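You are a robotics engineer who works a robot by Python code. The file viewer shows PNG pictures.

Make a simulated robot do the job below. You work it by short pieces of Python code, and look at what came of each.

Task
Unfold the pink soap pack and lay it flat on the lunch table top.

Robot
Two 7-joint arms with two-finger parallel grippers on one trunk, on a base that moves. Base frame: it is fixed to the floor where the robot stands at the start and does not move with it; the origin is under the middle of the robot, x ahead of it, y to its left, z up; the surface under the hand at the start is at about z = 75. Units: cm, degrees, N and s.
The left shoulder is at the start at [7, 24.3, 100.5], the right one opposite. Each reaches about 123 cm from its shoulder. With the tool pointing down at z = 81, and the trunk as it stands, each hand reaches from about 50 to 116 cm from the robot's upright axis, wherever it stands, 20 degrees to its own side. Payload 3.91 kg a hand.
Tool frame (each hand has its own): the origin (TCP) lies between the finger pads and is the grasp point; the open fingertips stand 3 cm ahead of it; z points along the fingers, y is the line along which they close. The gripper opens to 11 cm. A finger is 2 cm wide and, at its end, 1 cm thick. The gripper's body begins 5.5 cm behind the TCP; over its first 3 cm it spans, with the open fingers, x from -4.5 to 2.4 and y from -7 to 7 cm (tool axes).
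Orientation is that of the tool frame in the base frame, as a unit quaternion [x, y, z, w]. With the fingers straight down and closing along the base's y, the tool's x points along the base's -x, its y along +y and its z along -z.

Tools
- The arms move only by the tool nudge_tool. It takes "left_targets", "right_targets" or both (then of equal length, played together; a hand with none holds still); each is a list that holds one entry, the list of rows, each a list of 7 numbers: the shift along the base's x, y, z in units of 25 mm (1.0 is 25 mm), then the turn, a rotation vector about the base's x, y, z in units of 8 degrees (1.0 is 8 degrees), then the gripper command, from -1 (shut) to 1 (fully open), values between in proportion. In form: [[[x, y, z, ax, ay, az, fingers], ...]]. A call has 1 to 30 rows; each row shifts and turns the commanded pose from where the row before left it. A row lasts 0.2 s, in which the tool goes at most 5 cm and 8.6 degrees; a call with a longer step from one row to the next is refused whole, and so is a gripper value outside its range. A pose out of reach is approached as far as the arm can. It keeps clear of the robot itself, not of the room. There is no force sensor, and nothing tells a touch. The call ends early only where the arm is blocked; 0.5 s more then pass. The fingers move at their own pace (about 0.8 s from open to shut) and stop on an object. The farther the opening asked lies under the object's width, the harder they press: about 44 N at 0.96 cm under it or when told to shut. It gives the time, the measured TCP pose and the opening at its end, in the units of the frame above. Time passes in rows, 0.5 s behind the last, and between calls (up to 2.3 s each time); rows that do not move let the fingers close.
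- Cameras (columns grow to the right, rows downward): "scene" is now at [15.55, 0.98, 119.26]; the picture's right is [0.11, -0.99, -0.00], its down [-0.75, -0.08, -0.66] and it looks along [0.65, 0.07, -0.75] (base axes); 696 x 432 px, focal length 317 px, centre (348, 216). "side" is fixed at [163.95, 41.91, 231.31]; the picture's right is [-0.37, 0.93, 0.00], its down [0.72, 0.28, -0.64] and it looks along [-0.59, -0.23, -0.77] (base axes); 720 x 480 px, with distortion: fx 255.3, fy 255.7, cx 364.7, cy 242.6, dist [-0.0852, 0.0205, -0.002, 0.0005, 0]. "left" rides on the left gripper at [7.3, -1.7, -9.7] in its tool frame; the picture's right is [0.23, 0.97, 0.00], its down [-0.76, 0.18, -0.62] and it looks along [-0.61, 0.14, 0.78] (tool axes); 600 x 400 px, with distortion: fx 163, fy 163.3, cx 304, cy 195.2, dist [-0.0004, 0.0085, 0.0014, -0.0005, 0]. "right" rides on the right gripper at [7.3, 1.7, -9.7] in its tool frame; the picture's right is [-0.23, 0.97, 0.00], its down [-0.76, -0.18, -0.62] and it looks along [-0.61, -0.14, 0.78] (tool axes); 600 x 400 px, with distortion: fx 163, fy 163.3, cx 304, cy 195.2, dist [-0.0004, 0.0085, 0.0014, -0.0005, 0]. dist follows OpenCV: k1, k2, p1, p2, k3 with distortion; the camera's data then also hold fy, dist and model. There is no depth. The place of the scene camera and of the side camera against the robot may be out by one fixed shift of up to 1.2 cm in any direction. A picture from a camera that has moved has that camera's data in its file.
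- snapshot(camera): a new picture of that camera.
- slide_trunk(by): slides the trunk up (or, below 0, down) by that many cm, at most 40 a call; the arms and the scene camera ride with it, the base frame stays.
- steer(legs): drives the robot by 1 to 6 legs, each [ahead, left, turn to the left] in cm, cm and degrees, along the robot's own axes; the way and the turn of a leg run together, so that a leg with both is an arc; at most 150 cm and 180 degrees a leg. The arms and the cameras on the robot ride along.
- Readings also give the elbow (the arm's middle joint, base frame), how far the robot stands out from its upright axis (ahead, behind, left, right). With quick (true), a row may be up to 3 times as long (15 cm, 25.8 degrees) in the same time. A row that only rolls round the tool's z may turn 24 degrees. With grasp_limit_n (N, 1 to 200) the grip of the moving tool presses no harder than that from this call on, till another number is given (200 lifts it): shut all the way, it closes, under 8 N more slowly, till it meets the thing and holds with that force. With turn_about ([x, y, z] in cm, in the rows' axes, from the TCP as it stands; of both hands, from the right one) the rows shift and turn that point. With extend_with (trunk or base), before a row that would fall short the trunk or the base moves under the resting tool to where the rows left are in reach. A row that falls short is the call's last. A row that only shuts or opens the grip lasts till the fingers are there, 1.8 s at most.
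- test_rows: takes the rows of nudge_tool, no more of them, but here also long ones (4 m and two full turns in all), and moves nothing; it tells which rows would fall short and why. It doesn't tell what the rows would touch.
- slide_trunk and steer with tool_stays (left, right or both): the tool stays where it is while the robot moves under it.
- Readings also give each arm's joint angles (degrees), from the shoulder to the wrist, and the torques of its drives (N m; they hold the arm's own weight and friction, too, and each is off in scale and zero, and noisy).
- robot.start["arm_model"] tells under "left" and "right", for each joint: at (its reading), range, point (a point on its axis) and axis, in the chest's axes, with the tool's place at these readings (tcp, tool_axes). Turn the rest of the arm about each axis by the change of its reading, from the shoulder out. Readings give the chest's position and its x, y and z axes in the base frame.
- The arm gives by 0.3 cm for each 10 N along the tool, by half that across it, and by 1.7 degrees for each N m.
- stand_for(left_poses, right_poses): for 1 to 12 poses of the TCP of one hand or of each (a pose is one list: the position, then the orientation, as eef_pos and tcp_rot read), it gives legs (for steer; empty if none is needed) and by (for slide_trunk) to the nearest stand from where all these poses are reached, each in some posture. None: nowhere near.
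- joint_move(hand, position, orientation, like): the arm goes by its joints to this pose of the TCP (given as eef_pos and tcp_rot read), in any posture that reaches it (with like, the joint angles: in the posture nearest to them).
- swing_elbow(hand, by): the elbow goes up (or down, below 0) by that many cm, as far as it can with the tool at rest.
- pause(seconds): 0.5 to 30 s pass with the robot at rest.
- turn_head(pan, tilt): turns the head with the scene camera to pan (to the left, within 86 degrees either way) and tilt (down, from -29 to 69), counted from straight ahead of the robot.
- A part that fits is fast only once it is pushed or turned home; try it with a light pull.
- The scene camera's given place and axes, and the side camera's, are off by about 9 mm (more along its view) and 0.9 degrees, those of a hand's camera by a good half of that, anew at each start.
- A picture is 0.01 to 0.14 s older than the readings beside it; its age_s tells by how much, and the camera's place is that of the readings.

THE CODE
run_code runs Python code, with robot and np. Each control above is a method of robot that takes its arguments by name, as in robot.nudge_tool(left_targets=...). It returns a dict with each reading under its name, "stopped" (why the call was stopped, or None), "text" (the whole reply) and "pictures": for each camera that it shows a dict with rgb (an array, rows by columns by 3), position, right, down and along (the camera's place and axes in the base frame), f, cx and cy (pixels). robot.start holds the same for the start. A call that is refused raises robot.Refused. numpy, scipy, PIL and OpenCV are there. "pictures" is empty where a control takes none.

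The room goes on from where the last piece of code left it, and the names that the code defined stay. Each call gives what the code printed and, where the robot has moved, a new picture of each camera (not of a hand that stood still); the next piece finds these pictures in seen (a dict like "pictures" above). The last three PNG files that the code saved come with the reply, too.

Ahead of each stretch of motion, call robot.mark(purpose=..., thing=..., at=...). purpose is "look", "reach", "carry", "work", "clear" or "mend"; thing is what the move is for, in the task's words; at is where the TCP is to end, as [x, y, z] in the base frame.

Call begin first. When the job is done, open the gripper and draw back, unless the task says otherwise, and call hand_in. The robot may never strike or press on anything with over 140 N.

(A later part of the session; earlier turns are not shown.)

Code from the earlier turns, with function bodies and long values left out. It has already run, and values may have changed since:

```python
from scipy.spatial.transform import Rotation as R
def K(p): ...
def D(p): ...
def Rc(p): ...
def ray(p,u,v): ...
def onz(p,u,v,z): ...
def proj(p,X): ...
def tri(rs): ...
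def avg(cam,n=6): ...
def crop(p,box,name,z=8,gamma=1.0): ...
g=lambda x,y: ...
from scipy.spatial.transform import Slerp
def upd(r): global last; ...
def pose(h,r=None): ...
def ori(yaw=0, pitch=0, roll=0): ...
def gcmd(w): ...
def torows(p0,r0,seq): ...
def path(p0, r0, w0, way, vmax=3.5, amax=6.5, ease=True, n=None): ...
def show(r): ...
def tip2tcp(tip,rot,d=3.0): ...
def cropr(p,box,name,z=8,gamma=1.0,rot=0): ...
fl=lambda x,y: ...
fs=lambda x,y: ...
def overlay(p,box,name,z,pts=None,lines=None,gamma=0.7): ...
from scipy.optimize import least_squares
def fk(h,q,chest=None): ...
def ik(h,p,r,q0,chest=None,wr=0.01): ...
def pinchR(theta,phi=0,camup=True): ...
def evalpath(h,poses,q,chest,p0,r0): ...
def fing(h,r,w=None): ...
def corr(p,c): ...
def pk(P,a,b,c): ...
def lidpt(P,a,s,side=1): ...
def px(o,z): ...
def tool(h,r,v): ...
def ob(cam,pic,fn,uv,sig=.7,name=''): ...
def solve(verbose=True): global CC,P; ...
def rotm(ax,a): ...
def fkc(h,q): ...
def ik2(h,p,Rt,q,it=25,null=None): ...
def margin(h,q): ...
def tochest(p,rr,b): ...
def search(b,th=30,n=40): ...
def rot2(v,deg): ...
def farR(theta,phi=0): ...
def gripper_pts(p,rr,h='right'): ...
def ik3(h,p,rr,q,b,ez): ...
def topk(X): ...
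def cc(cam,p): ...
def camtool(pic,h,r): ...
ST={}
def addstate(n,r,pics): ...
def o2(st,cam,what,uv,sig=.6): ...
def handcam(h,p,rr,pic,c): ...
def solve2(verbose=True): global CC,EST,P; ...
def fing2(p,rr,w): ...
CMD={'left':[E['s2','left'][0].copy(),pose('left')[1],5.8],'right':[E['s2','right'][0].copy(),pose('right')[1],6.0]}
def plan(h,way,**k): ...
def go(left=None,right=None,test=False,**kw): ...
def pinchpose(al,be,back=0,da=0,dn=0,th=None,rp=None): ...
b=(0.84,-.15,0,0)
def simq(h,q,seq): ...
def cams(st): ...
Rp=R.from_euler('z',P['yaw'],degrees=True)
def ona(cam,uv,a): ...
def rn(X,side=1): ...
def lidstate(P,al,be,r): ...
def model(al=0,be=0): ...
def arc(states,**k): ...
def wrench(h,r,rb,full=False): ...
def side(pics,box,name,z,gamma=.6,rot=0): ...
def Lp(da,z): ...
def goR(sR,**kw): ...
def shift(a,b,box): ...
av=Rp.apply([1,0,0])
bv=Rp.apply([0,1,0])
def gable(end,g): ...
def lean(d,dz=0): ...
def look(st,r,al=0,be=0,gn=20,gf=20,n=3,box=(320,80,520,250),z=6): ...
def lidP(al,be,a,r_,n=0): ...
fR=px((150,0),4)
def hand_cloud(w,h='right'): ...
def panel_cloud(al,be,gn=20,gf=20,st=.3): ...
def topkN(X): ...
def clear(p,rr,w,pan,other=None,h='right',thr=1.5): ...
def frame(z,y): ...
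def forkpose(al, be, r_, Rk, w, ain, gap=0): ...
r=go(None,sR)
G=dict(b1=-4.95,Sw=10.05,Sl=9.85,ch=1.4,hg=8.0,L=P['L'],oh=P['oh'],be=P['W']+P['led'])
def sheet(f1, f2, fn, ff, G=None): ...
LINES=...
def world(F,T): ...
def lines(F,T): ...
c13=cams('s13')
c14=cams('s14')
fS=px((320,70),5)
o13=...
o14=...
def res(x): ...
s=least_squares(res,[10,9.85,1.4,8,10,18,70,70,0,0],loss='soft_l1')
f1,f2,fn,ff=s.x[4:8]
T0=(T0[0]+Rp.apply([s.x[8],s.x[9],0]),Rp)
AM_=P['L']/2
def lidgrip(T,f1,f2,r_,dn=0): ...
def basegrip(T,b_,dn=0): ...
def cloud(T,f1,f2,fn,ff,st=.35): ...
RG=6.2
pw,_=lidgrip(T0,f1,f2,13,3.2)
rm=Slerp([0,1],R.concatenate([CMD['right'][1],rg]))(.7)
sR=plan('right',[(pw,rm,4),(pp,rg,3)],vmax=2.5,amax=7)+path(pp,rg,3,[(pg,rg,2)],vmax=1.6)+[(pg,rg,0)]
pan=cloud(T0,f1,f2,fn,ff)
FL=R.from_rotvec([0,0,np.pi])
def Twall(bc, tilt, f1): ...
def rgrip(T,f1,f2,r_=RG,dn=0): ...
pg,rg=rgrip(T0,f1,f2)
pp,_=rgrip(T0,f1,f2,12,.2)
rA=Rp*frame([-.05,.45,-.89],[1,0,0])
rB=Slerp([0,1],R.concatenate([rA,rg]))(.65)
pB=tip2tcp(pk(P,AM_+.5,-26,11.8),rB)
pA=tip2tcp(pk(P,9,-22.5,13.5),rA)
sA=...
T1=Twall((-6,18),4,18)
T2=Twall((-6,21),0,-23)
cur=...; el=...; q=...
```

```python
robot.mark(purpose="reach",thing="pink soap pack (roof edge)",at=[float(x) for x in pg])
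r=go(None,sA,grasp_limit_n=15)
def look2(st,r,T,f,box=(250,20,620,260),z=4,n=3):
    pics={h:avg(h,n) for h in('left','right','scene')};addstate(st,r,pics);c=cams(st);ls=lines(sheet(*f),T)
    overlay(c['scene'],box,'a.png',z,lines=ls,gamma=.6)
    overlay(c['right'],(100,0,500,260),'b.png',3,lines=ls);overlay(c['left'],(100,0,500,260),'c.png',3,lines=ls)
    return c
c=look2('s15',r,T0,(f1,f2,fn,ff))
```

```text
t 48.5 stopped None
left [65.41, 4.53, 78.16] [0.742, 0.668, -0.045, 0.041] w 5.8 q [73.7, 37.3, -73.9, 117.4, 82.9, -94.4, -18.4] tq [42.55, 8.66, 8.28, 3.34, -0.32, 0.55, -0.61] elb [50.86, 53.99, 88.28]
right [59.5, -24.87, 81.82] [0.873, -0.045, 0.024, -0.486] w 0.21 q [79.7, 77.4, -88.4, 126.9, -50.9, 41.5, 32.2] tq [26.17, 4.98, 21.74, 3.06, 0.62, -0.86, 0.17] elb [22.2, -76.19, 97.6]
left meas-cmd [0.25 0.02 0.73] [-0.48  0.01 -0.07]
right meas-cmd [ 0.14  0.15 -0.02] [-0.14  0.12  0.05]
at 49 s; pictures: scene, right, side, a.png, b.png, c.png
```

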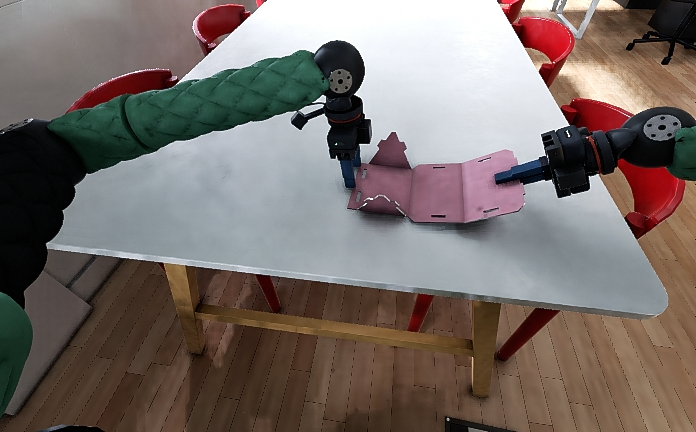

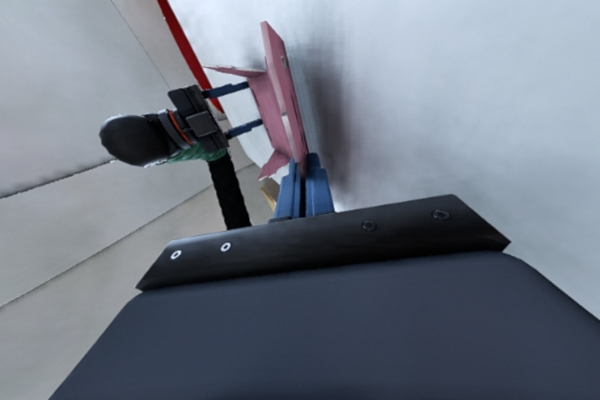

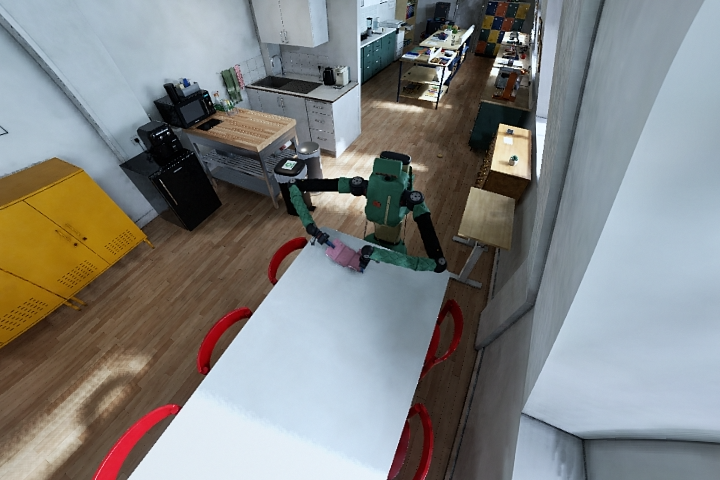

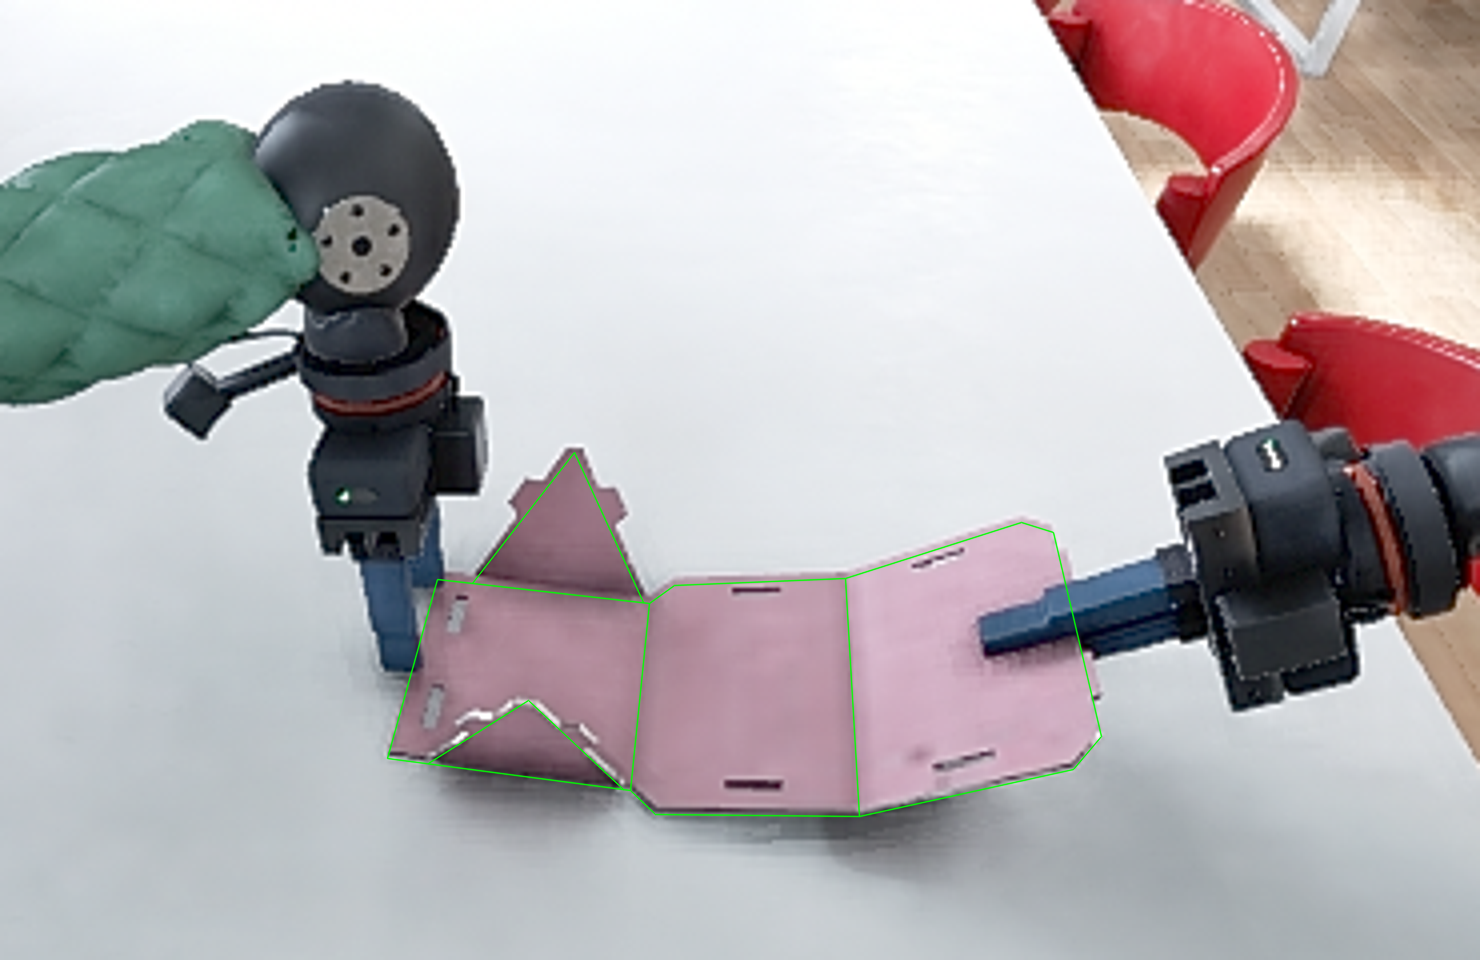

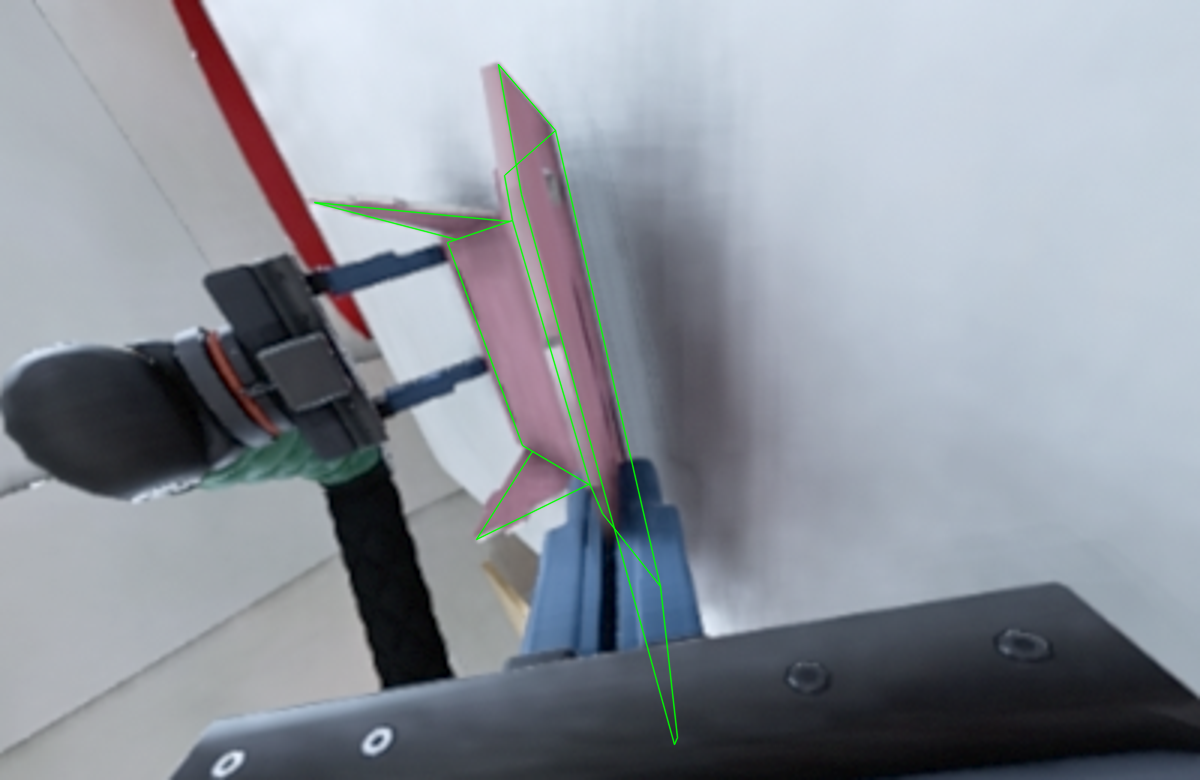

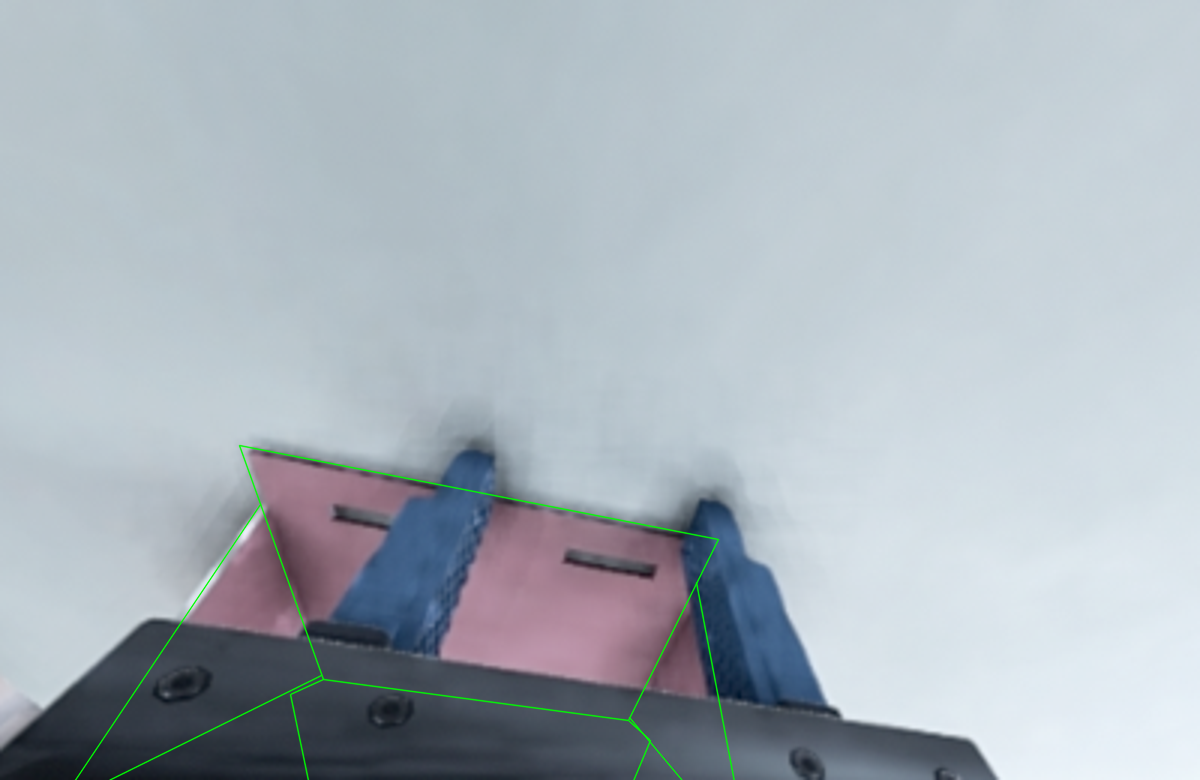

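```python
r15=r
def lgrip(T,b_=2.8,dn=0):
    p,rr=basegrip(T,b_,dn);return p,rr*FL
T1=Twall((-7.5,17.5),4,18)
pH,rH=rgrip(T1,18,6)
CMD['left'][0]=CMD['left'][0]+[.2,.03,0.05]
pl,rl,_=CMD['left'];rl2=R.from_rotvec(av*np.radians(-33))*rl
pl2=tip2tcp(pk(P,7.5,19,10.5),rl2)
sL=plan('left',[(pl+[0,0,2.2]+bv*.6,rl,5.8),(pl+[0,0,5.5]+bv*6,R.from_rotvec(av*np.radians(-12))*rl,5),(pl2,rl2,4)],vmax=2.6)
sR=[tuple(CMD['right'])]*3+plan('right',[(CMD['right'][0]+[0,0,4.5],R.from_rotvec(av*np.radians(3))*CMD['right'][1],0),(pH,rH,0)],vmax=1.5)
print(len(sL),len(sR))
q0,el=simq('left',r['left_joint angles'],sL);print(q0,el)
pL,rL_=lgrip(T1,10.5)
for ez in(98,104):
    q1,e,js=ik3('left',pL,rL_,np.array([75,50,-75,125,-35,40,25.]),b,ez);print(q1.round(),e,js[3].round(),js[5].round())
pan=cloud(T1,18,6,72,70);_,_,back=tochest(pL,rL_,b)
for u in np.linspace(0,1,9):
    a,M,js,_=fkc('left',q0+(q1-q0)*u);p=back(a);rr=R.from_euler('y',-.53,degrees=True)*R.from_matrix(M);print(p.round(),rr.apply([0,0,1]).round(2),clear(p,rr,4,pan,h='left',thr=5))
q=q1;cur=(pL,rL_)
T2=Twall((-7.5,21),0,-23)
for nm,ps in(('grip',lgrip(T1)),('bent',lgrip(T2)),('level',lgrip(Twall((-8,12),0,0))),('down',lgrip(Twall((-10,.9),-9,9)))):
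    q,el=simq('left',q,path(*cur,0,[(*ps,0)]));cur=ps;print('L',nm,q,el,(ps[0]-ps[1].apply([0,0,19])).round())
go(sL,sR,test=True)
```

```text
9 14
[ 63.  58. -56. 119. 108. -76. -39.] [36.2 68.1 88.6]
[ 83.  63. -82. 120. -26.  43.  21.] 9.688474156703246e-10 [35. 71. 98.] [ 65.  31. 101.]
[ 97.  63. -99. 120. -15.  40.  11.] 1.0886683765655653e-13 [ 35.  71. 104.] [ 65.  31. 101.]
[65. 19. 88.] [-0.06 -0.62 -0.78] {}
[71. 18. 89.] [ 0.27 -0.63 -0.73] {}
[76. 18. 92.] [ 0.53 -0.63 -0.57] {}
[79. 17. 96.] [ 0.68 -0.65 -0.35] {}
[ 79.  15. 100.] [ 0.68 -0.72 -0.12] {}
[ 76.  14. 103.] [ 0.57 -0.82  0.04] {}
[ 72.  12. 103.] [ 0.36 -0.93  0.07] {}
[ 68.  12. 101.] [ 0.12 -0.99 -0.03] {'f-/base': 4.0}
[63. 13. 97.] [-0.1  -0.97 -0.24] {'f+/base': 4.4, 'f-/base': 4.4}
L grip [  96.   56. -100.  121.  -16.   32.   12.] [ 39.9  67.  104.1] [65. 24. 99.]
L bent [ 56.  52. -69. 118.  13.  38. -25.] [37.8 64.7 82.2] [64. 22. 84.]
L level [ 73.  56. -87. 119.  -5.  33.  -9.] [39.  66.9 91.9] [65. 24. 87.]
L down [  87.   52. -106.  119.  -21.   26.    4.] [43.3 64.3 98.6] [64. 21. 86.]
14 every row is in reach
at 49 s; pictures: scene, side
```

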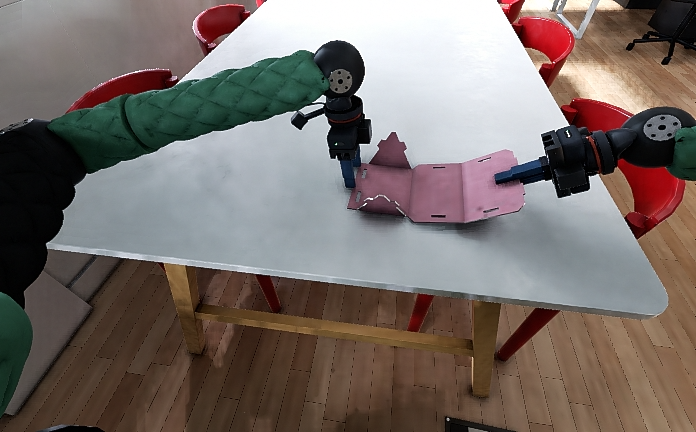

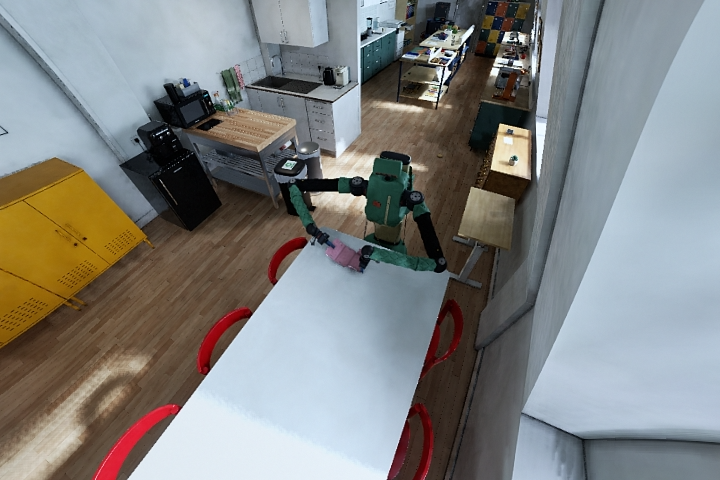

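```python
T1=Twall((-7.5,19),4,18);pH,rH=rgrip(T1,18,6)
sR=[tuple(CMD['right'])]*3+plan('right',[(CMD['right'][0]+[0,0,4.5],R.from_rotvec(av*np.radians(3))*CMD['right'][1],0),(pH,rH,0)],vmax=1.5)
robot.mark(purpose="carry",thing="pink soap pack (lift it to bend the creases back)",at=[float(x) for x in pH])
r=go(sL,sR)
c=look2('s16',r,T1,(18,6,fn,ff),box=(230,0,640,200))
```

```text
t 51.9 stopped None
left [64.62, 18.24, 87.94] [0.7, 0.631, -0.247, 0.228] w 4.01 q [63.8, 57.9, -54.6, 120.3, 107.7, -75.8, -38.0] tq [40.9, 16.11, 14.33, 3.68, 0.33, 1.43, -0.61] elb [35.8, 68.42, 88.36]
right [59.74, -23.85, 95.88] [0.764, -0.041, 0.033, -0.643] w 0.27 q [75.8, 79.0, -75.2, 127.0, -20.9, 38.3, 16.4] tq [25.05, 8.61, 21.74, 2.38, 0.81, -0.61, 0.23] elb [20.59, -76.87, 97.72]
left meas-cmd [-0.05 -0.04  0.19] [ 0.2  -0.42  0.15]
right meas-cmd [ 0.07  0.05 -0.  ] [ 0.18  0.11 -0.14]
at 52 s; pictures: scene, right, left, side, a.png, b.png, c.png
```

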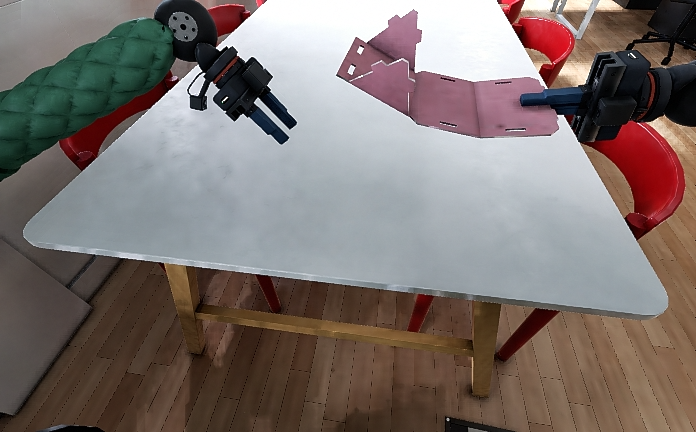

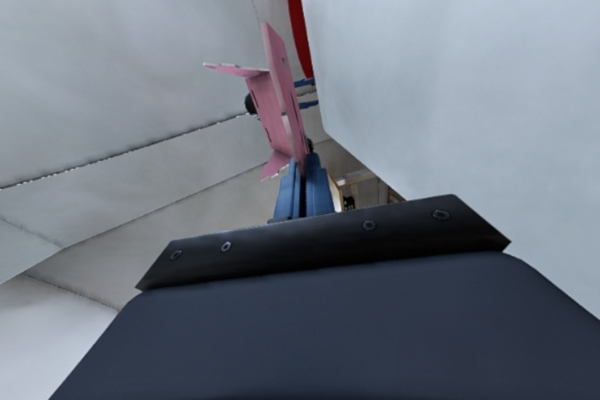

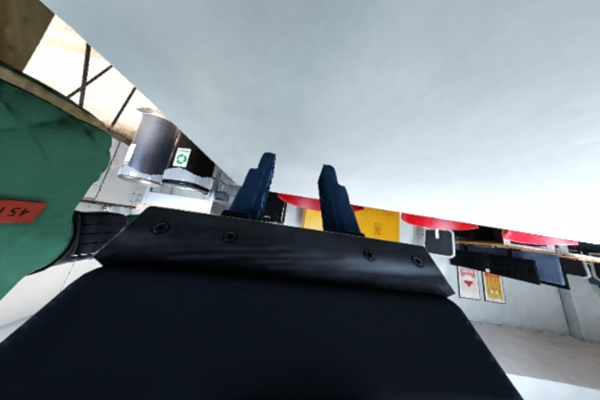

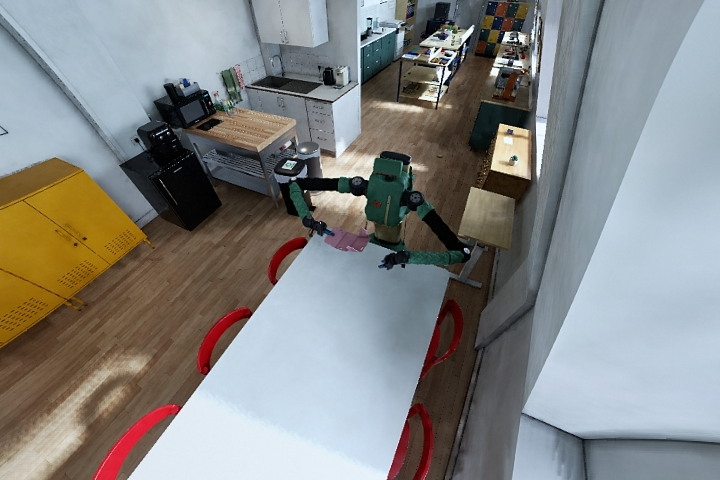

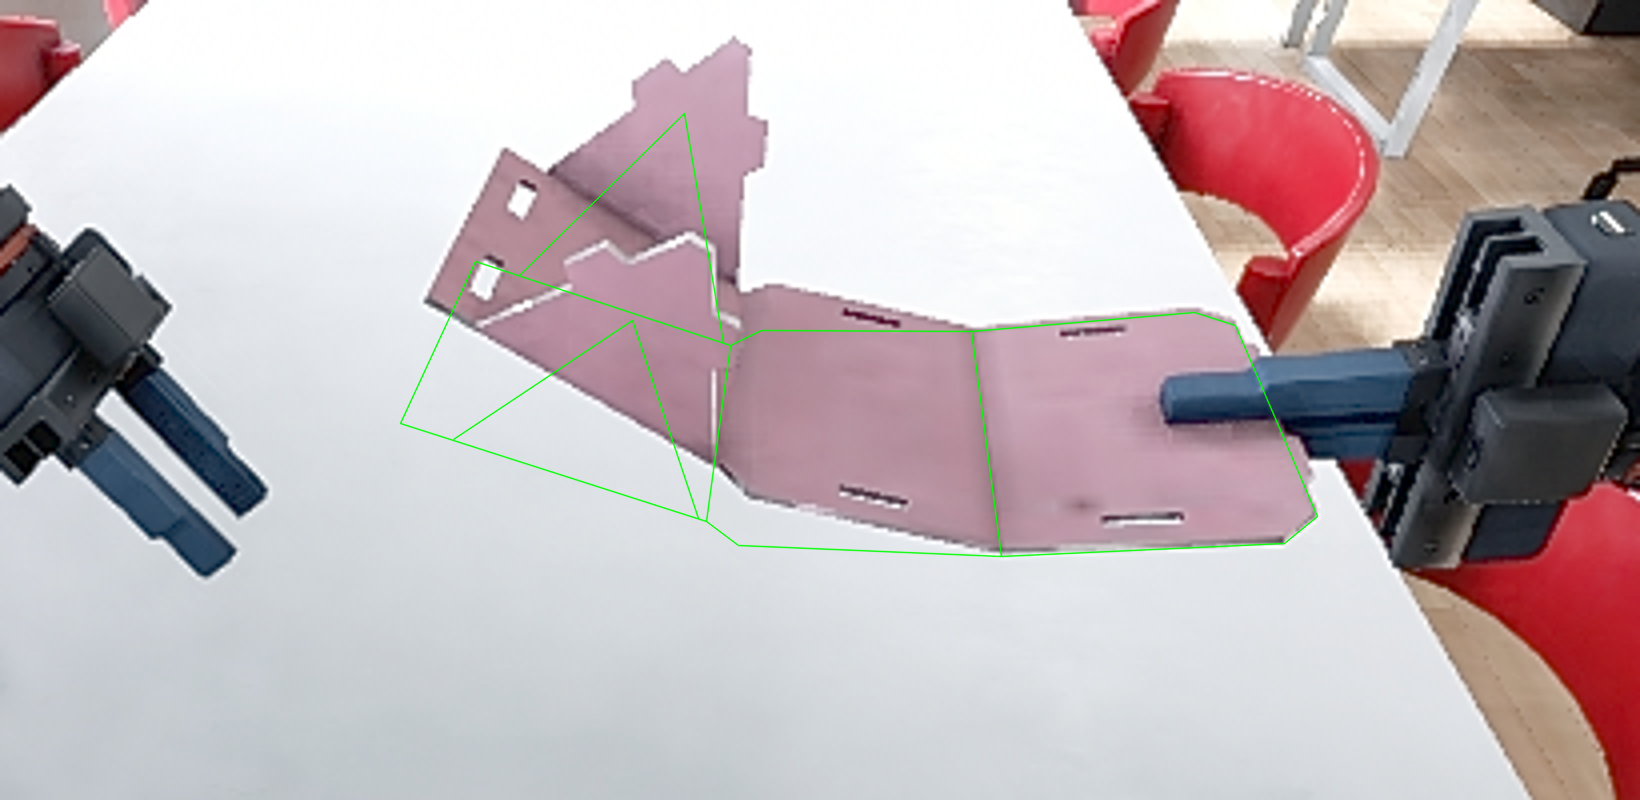

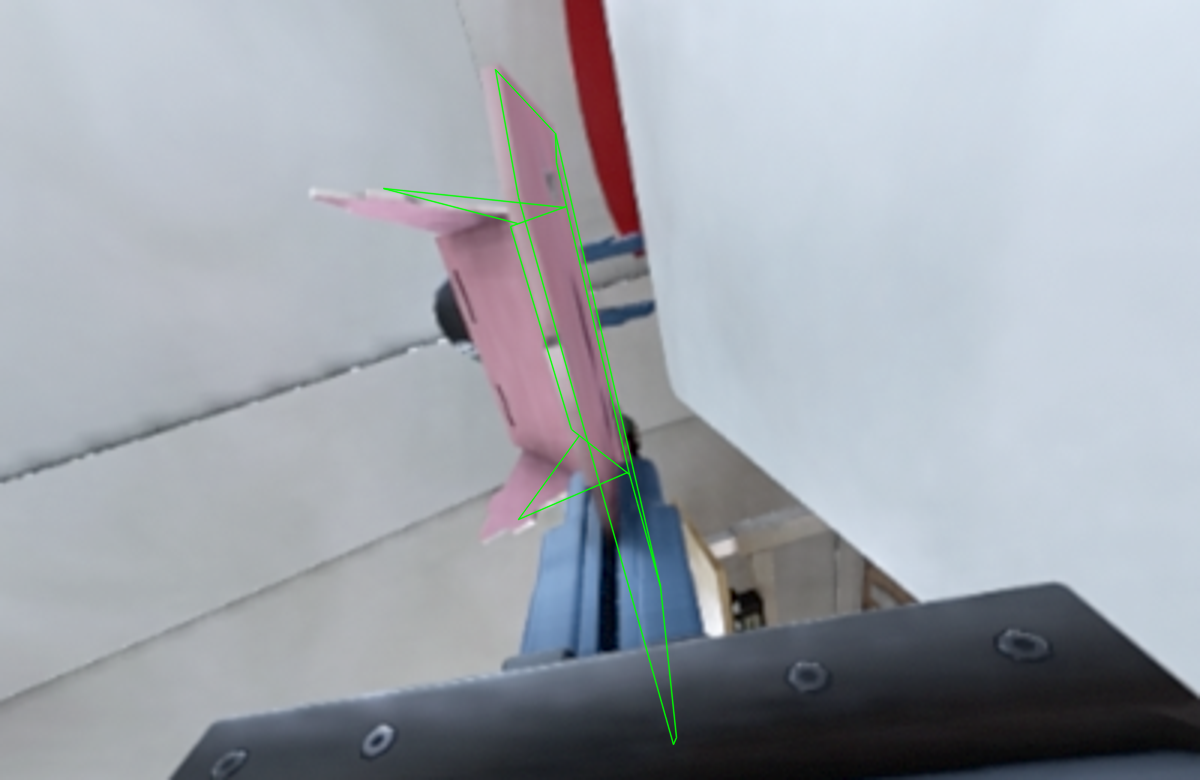

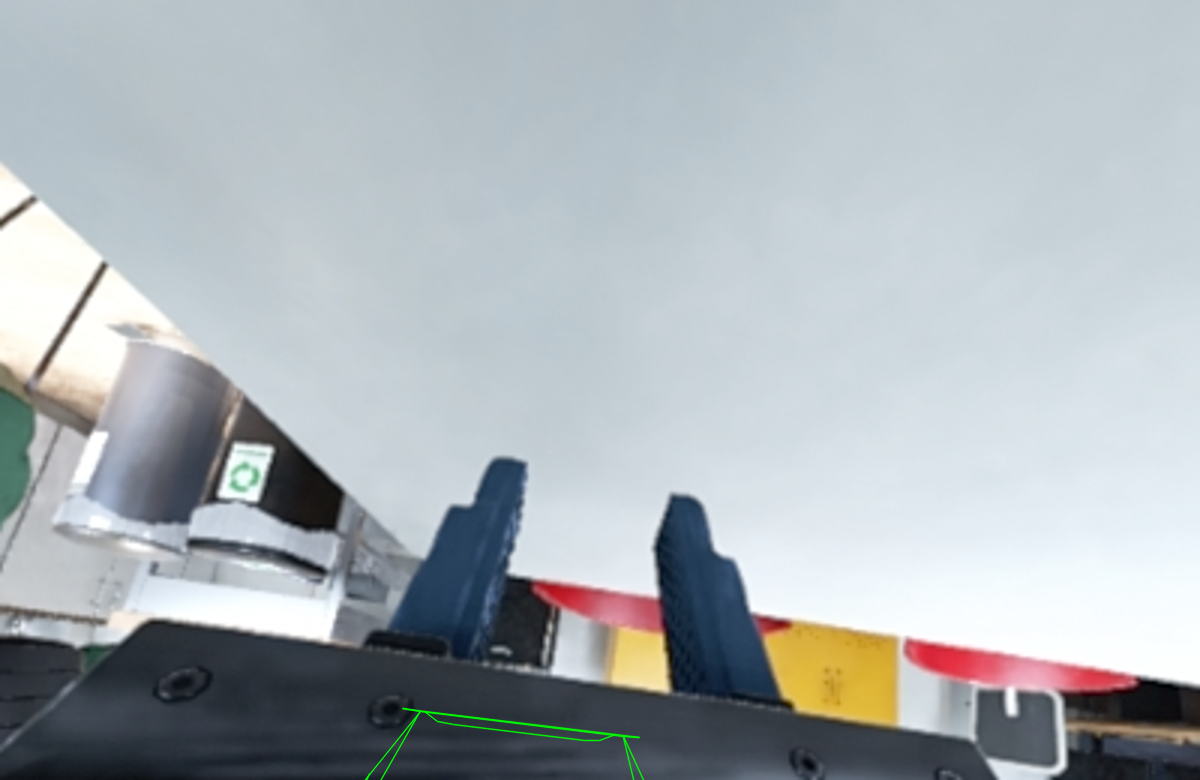

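```python
r16=r
def Tfromlid(p,rr,f1,f2,r_=RG):
    I=(np.zeros(3),R.identity());q,s_=rgrip(I,f1,f2,r_);Rb=rr*s_.inv();return (p-Rb.apply(q),Rb)
def fit(cs,obs,T,f,free=(1,1,1,1),ps=.3,rs=1.0,pivot=None):
    def un(x):
        Q=R.from_rotvec(np.radians(x[3:6]));ff_=np.array(f,float)+x[6:]*np.array(free);Tb=T(ff_) if callable(T) else T;pv=Tb[0] if pivot is None else pivot
        return (pv+Q.apply(Tb[0]-pv)+x[:3],Q*Tb[1]),ff_
    def res(x):
        T_,f_=un(x);W=world(sheet(*f_),T_)
        return np.r_[np.concatenate([proj(cs[cam],W[k])[0]-fn_(*uv) for cam,fn_,d in obs for k,uv in d.items()]),x[:3]/ps*.7,x[3:6]/rs*.7,x[6:]/100]
    s=least_squares(res,np.zeros(10),loss='soft_l1');T_,f_=un(s.x);print('d',s.x[:6].round(2),'folds',f_.round(1),'res',np.abs(s.fun[:-10]).max().round(1),s.fun[:-10].std().round(2));return T_,f_
fS=px((230,0),4);fR3=px((100,0),3)
obs=[('scene',fS,dict(oN=(426,300),oF=(506,149),gF=(738,40),gN=(697,235),wN=(752,496),h2N=(1001,550),mN=(1283,540),eN=(1317,514),mF=(1196,309),h2F=(973,328),wF=(772,285))),('right',fR3,dict(gF=(310,191),gN=(484,542),oF=(438,238),oN=(513,441),h2F=(556,133)))]
pR_,rR_=ST['s16']['right']
Th,fh=fit(c,obs,lambda f:Tfromlid(pR_,rR_,f[0],f[1]),(17,17,72,70),pivot=pR_)
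overlay(c['scene'],(230,0,640,200),'a.png',4,lines=lines(sheet(*fh),Th))
print((Rp.inv()*Th[1]).as_euler('xyz',degrees=True),lgrip(Th)[0])
```

```text
d [-0.08 -0.24  0.03 -0.32  0.18 -0.59] folds [17.5 18.4 69.9 68.1] res 1.6 0.79
[25.71142889  0.27673353 -0.73211455] [ 62.93641907   4.53852974 100.44664996]
at 52 s; pictures: a.png
```

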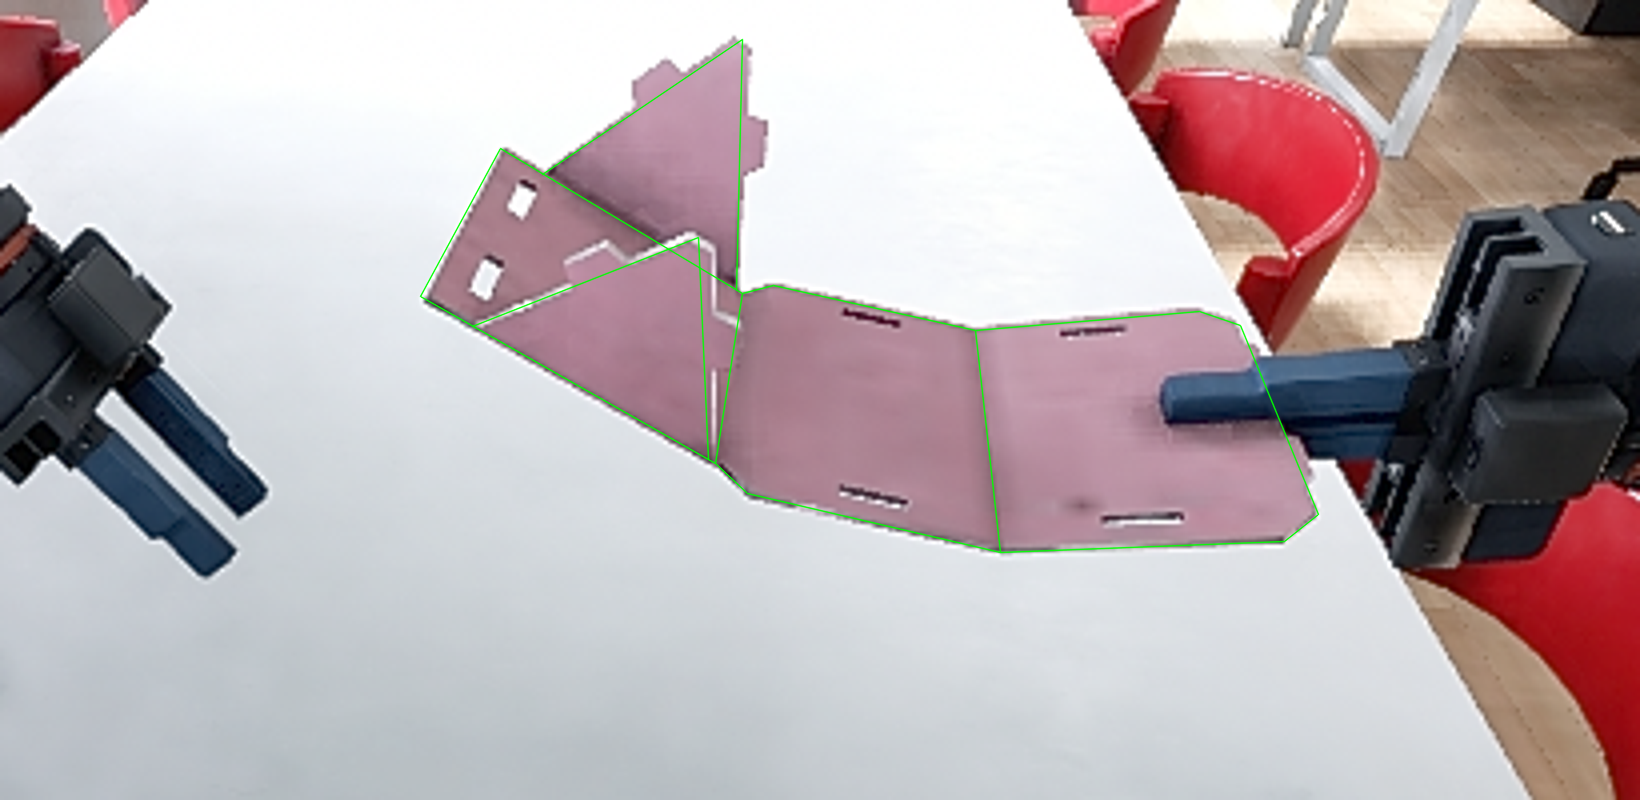

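```python
pL,rL_=lgrip(Th,10.8);q0=np.array(r['left_joint angles']);pan=cloud(Th,*fh)
q1,e,js=ik3('left',pL,rL_,np.array([90,60,-85,120,-25,45,15.]),b,112);print(q1.round(),e,js[3].round(),js[5].round())
for u in np.linspace(0,1,11):
    a,M,js,_=fkc('left',q0+(q1-q0)*u);p=back(a);rr=R.from_euler('y',-.53,degrees=True)*R.from_matrix(M);print(p.round(),rr.apply([0,0,1]).round(2),clear(p,rr,4,pan,h='left',thr=6))
T2=Twall((-7.5,25),-3,-27);q=q1;cur=(pL,rL_)
for nm,ps in(('grip',lgrip(Th)),('bent',lgrip(T2)),('level',lgrip(Twall((-8,14),0,0))),('down',lgrip(Twall((-10,.9),-9,9)))):
    q,el=simq('left',q,path(*cur,0,[(*ps,0)]));cur=ps;print('L',nm,q,el,(ps[0]-ps[1].apply([0,0,19])).round())
ps=rgrip(T2,-27,-27);print('R',simq('right',r['right_joint angles'],path(pH,rH,0,[(*ps,0)])),(ps[0]-ps[1].apply([0,0,19])).round())
```

```text
[ 112.   59. -105.  118.  -23.   46.   27.] 5.505492864538311e-13 [ 36.  69. 112.] [ 66.  29. 112.]
[64. 18. 90.] [-0.04 -0.63 -0.77] {}
[70. 17. 92.] [ 0.25 -0.64 -0.73] {}
[74. 16. 95.] [ 0.49 -0.64 -0.6 ] {}
[78. 15. 99.] [ 0.65 -0.65 -0.4 ] {}
[ 79.  14. 104.] [ 0.7  -0.69 -0.2 ] {}
[ 78.  13. 108.] [ 0.66 -0.75 -0.02] {}
[ 76.  11. 111.] [ 0.53 -0.84  0.09] {}
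[ 72.   9. 112.] [ 0.35 -0.93  0.1 ] {}
[ 69.   9. 111.] [ 0.16 -0.99  0.  ] {}
[ 66.   9. 108.] [ 0.   -0.98 -0.19] {'f-/base': 4.0}
[ 64.  12. 104.] [-0.11 -0.89 -0.43] {'f+/base': 4.6, 'f-/base': 4.6}
L grip [ 110.   53. -106.  120.  -25.   37.   28.] [ 40.4  65.  112.6] [ 65.  22. 109.]
L bent [ 57.  52. -66. 120.  13.  36. -21.] [38.3 64.4 82.5] [64. 22. 88.]
L level [ 74.  56. -86. 120.  -6.  33.  -6.] [39.  67.  92.4] [65. 24. 89.]
L down [  87.   52. -105.  119.  -23.   27.    6.] [43.2 64.4 98.1] [64. 21. 86.]
R (array([ 48.,  72., -61., 124.,  31.,  46., -38.]), array([ 23. , -74.8,  88.8])) [ 58. -39.  86.]
at 52 s; pictures: none, as the robot has not moved
```

```python
robot.mark(purpose="reach",thing="pink soap pack (ledge edge)",at=[float(x) for x in pL])
r=upd(robot.joint_move(hand='left',position=[float(x) for x in pL],orientation=[float(x) for x in rL_.as_quat()],like=[float(x) for x in q1]));show(r)
c=look2('s17',r,Th,fh,box=(200,0,640,200))
print(ST['s17']['left'][0]-pL,np.degrees((ST['s17']['left'][1]*rL_.inv()).as_rotvec()))
```

```text
t 56.1 stopped None
left [63.76, 11.6, 103.89] [0.845, -0.046, -0.031, 0.531] w 4.01 q [112.1, 59.8, -102.0, 118.8, -25.4, 45.7, 29.6] tq [41.16, -6.04, 14.82, -5.21, 0.5, 0.42, -0.64] elb [35.17, 69.18, 110.87]
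right [59.72, -23.86, 95.85] [0.765, -0.041, 0.033, -0.642] w 0.27 q [78.0, 79.2, -77.4, 127.0, -20.3, 38.1, 16.0] tq [26.03, 6.47, 21.33, 1.89, 0.81, -0.55, 0.19] elb [20.59, -76.61, 97.89]
[-0.00492338 -0.03778178 -0.12823602] [-0.02166769 -0.07184097  0.26881362]
at 56 s; pictures: scene, left, side, a.png, b.png, c.png
```

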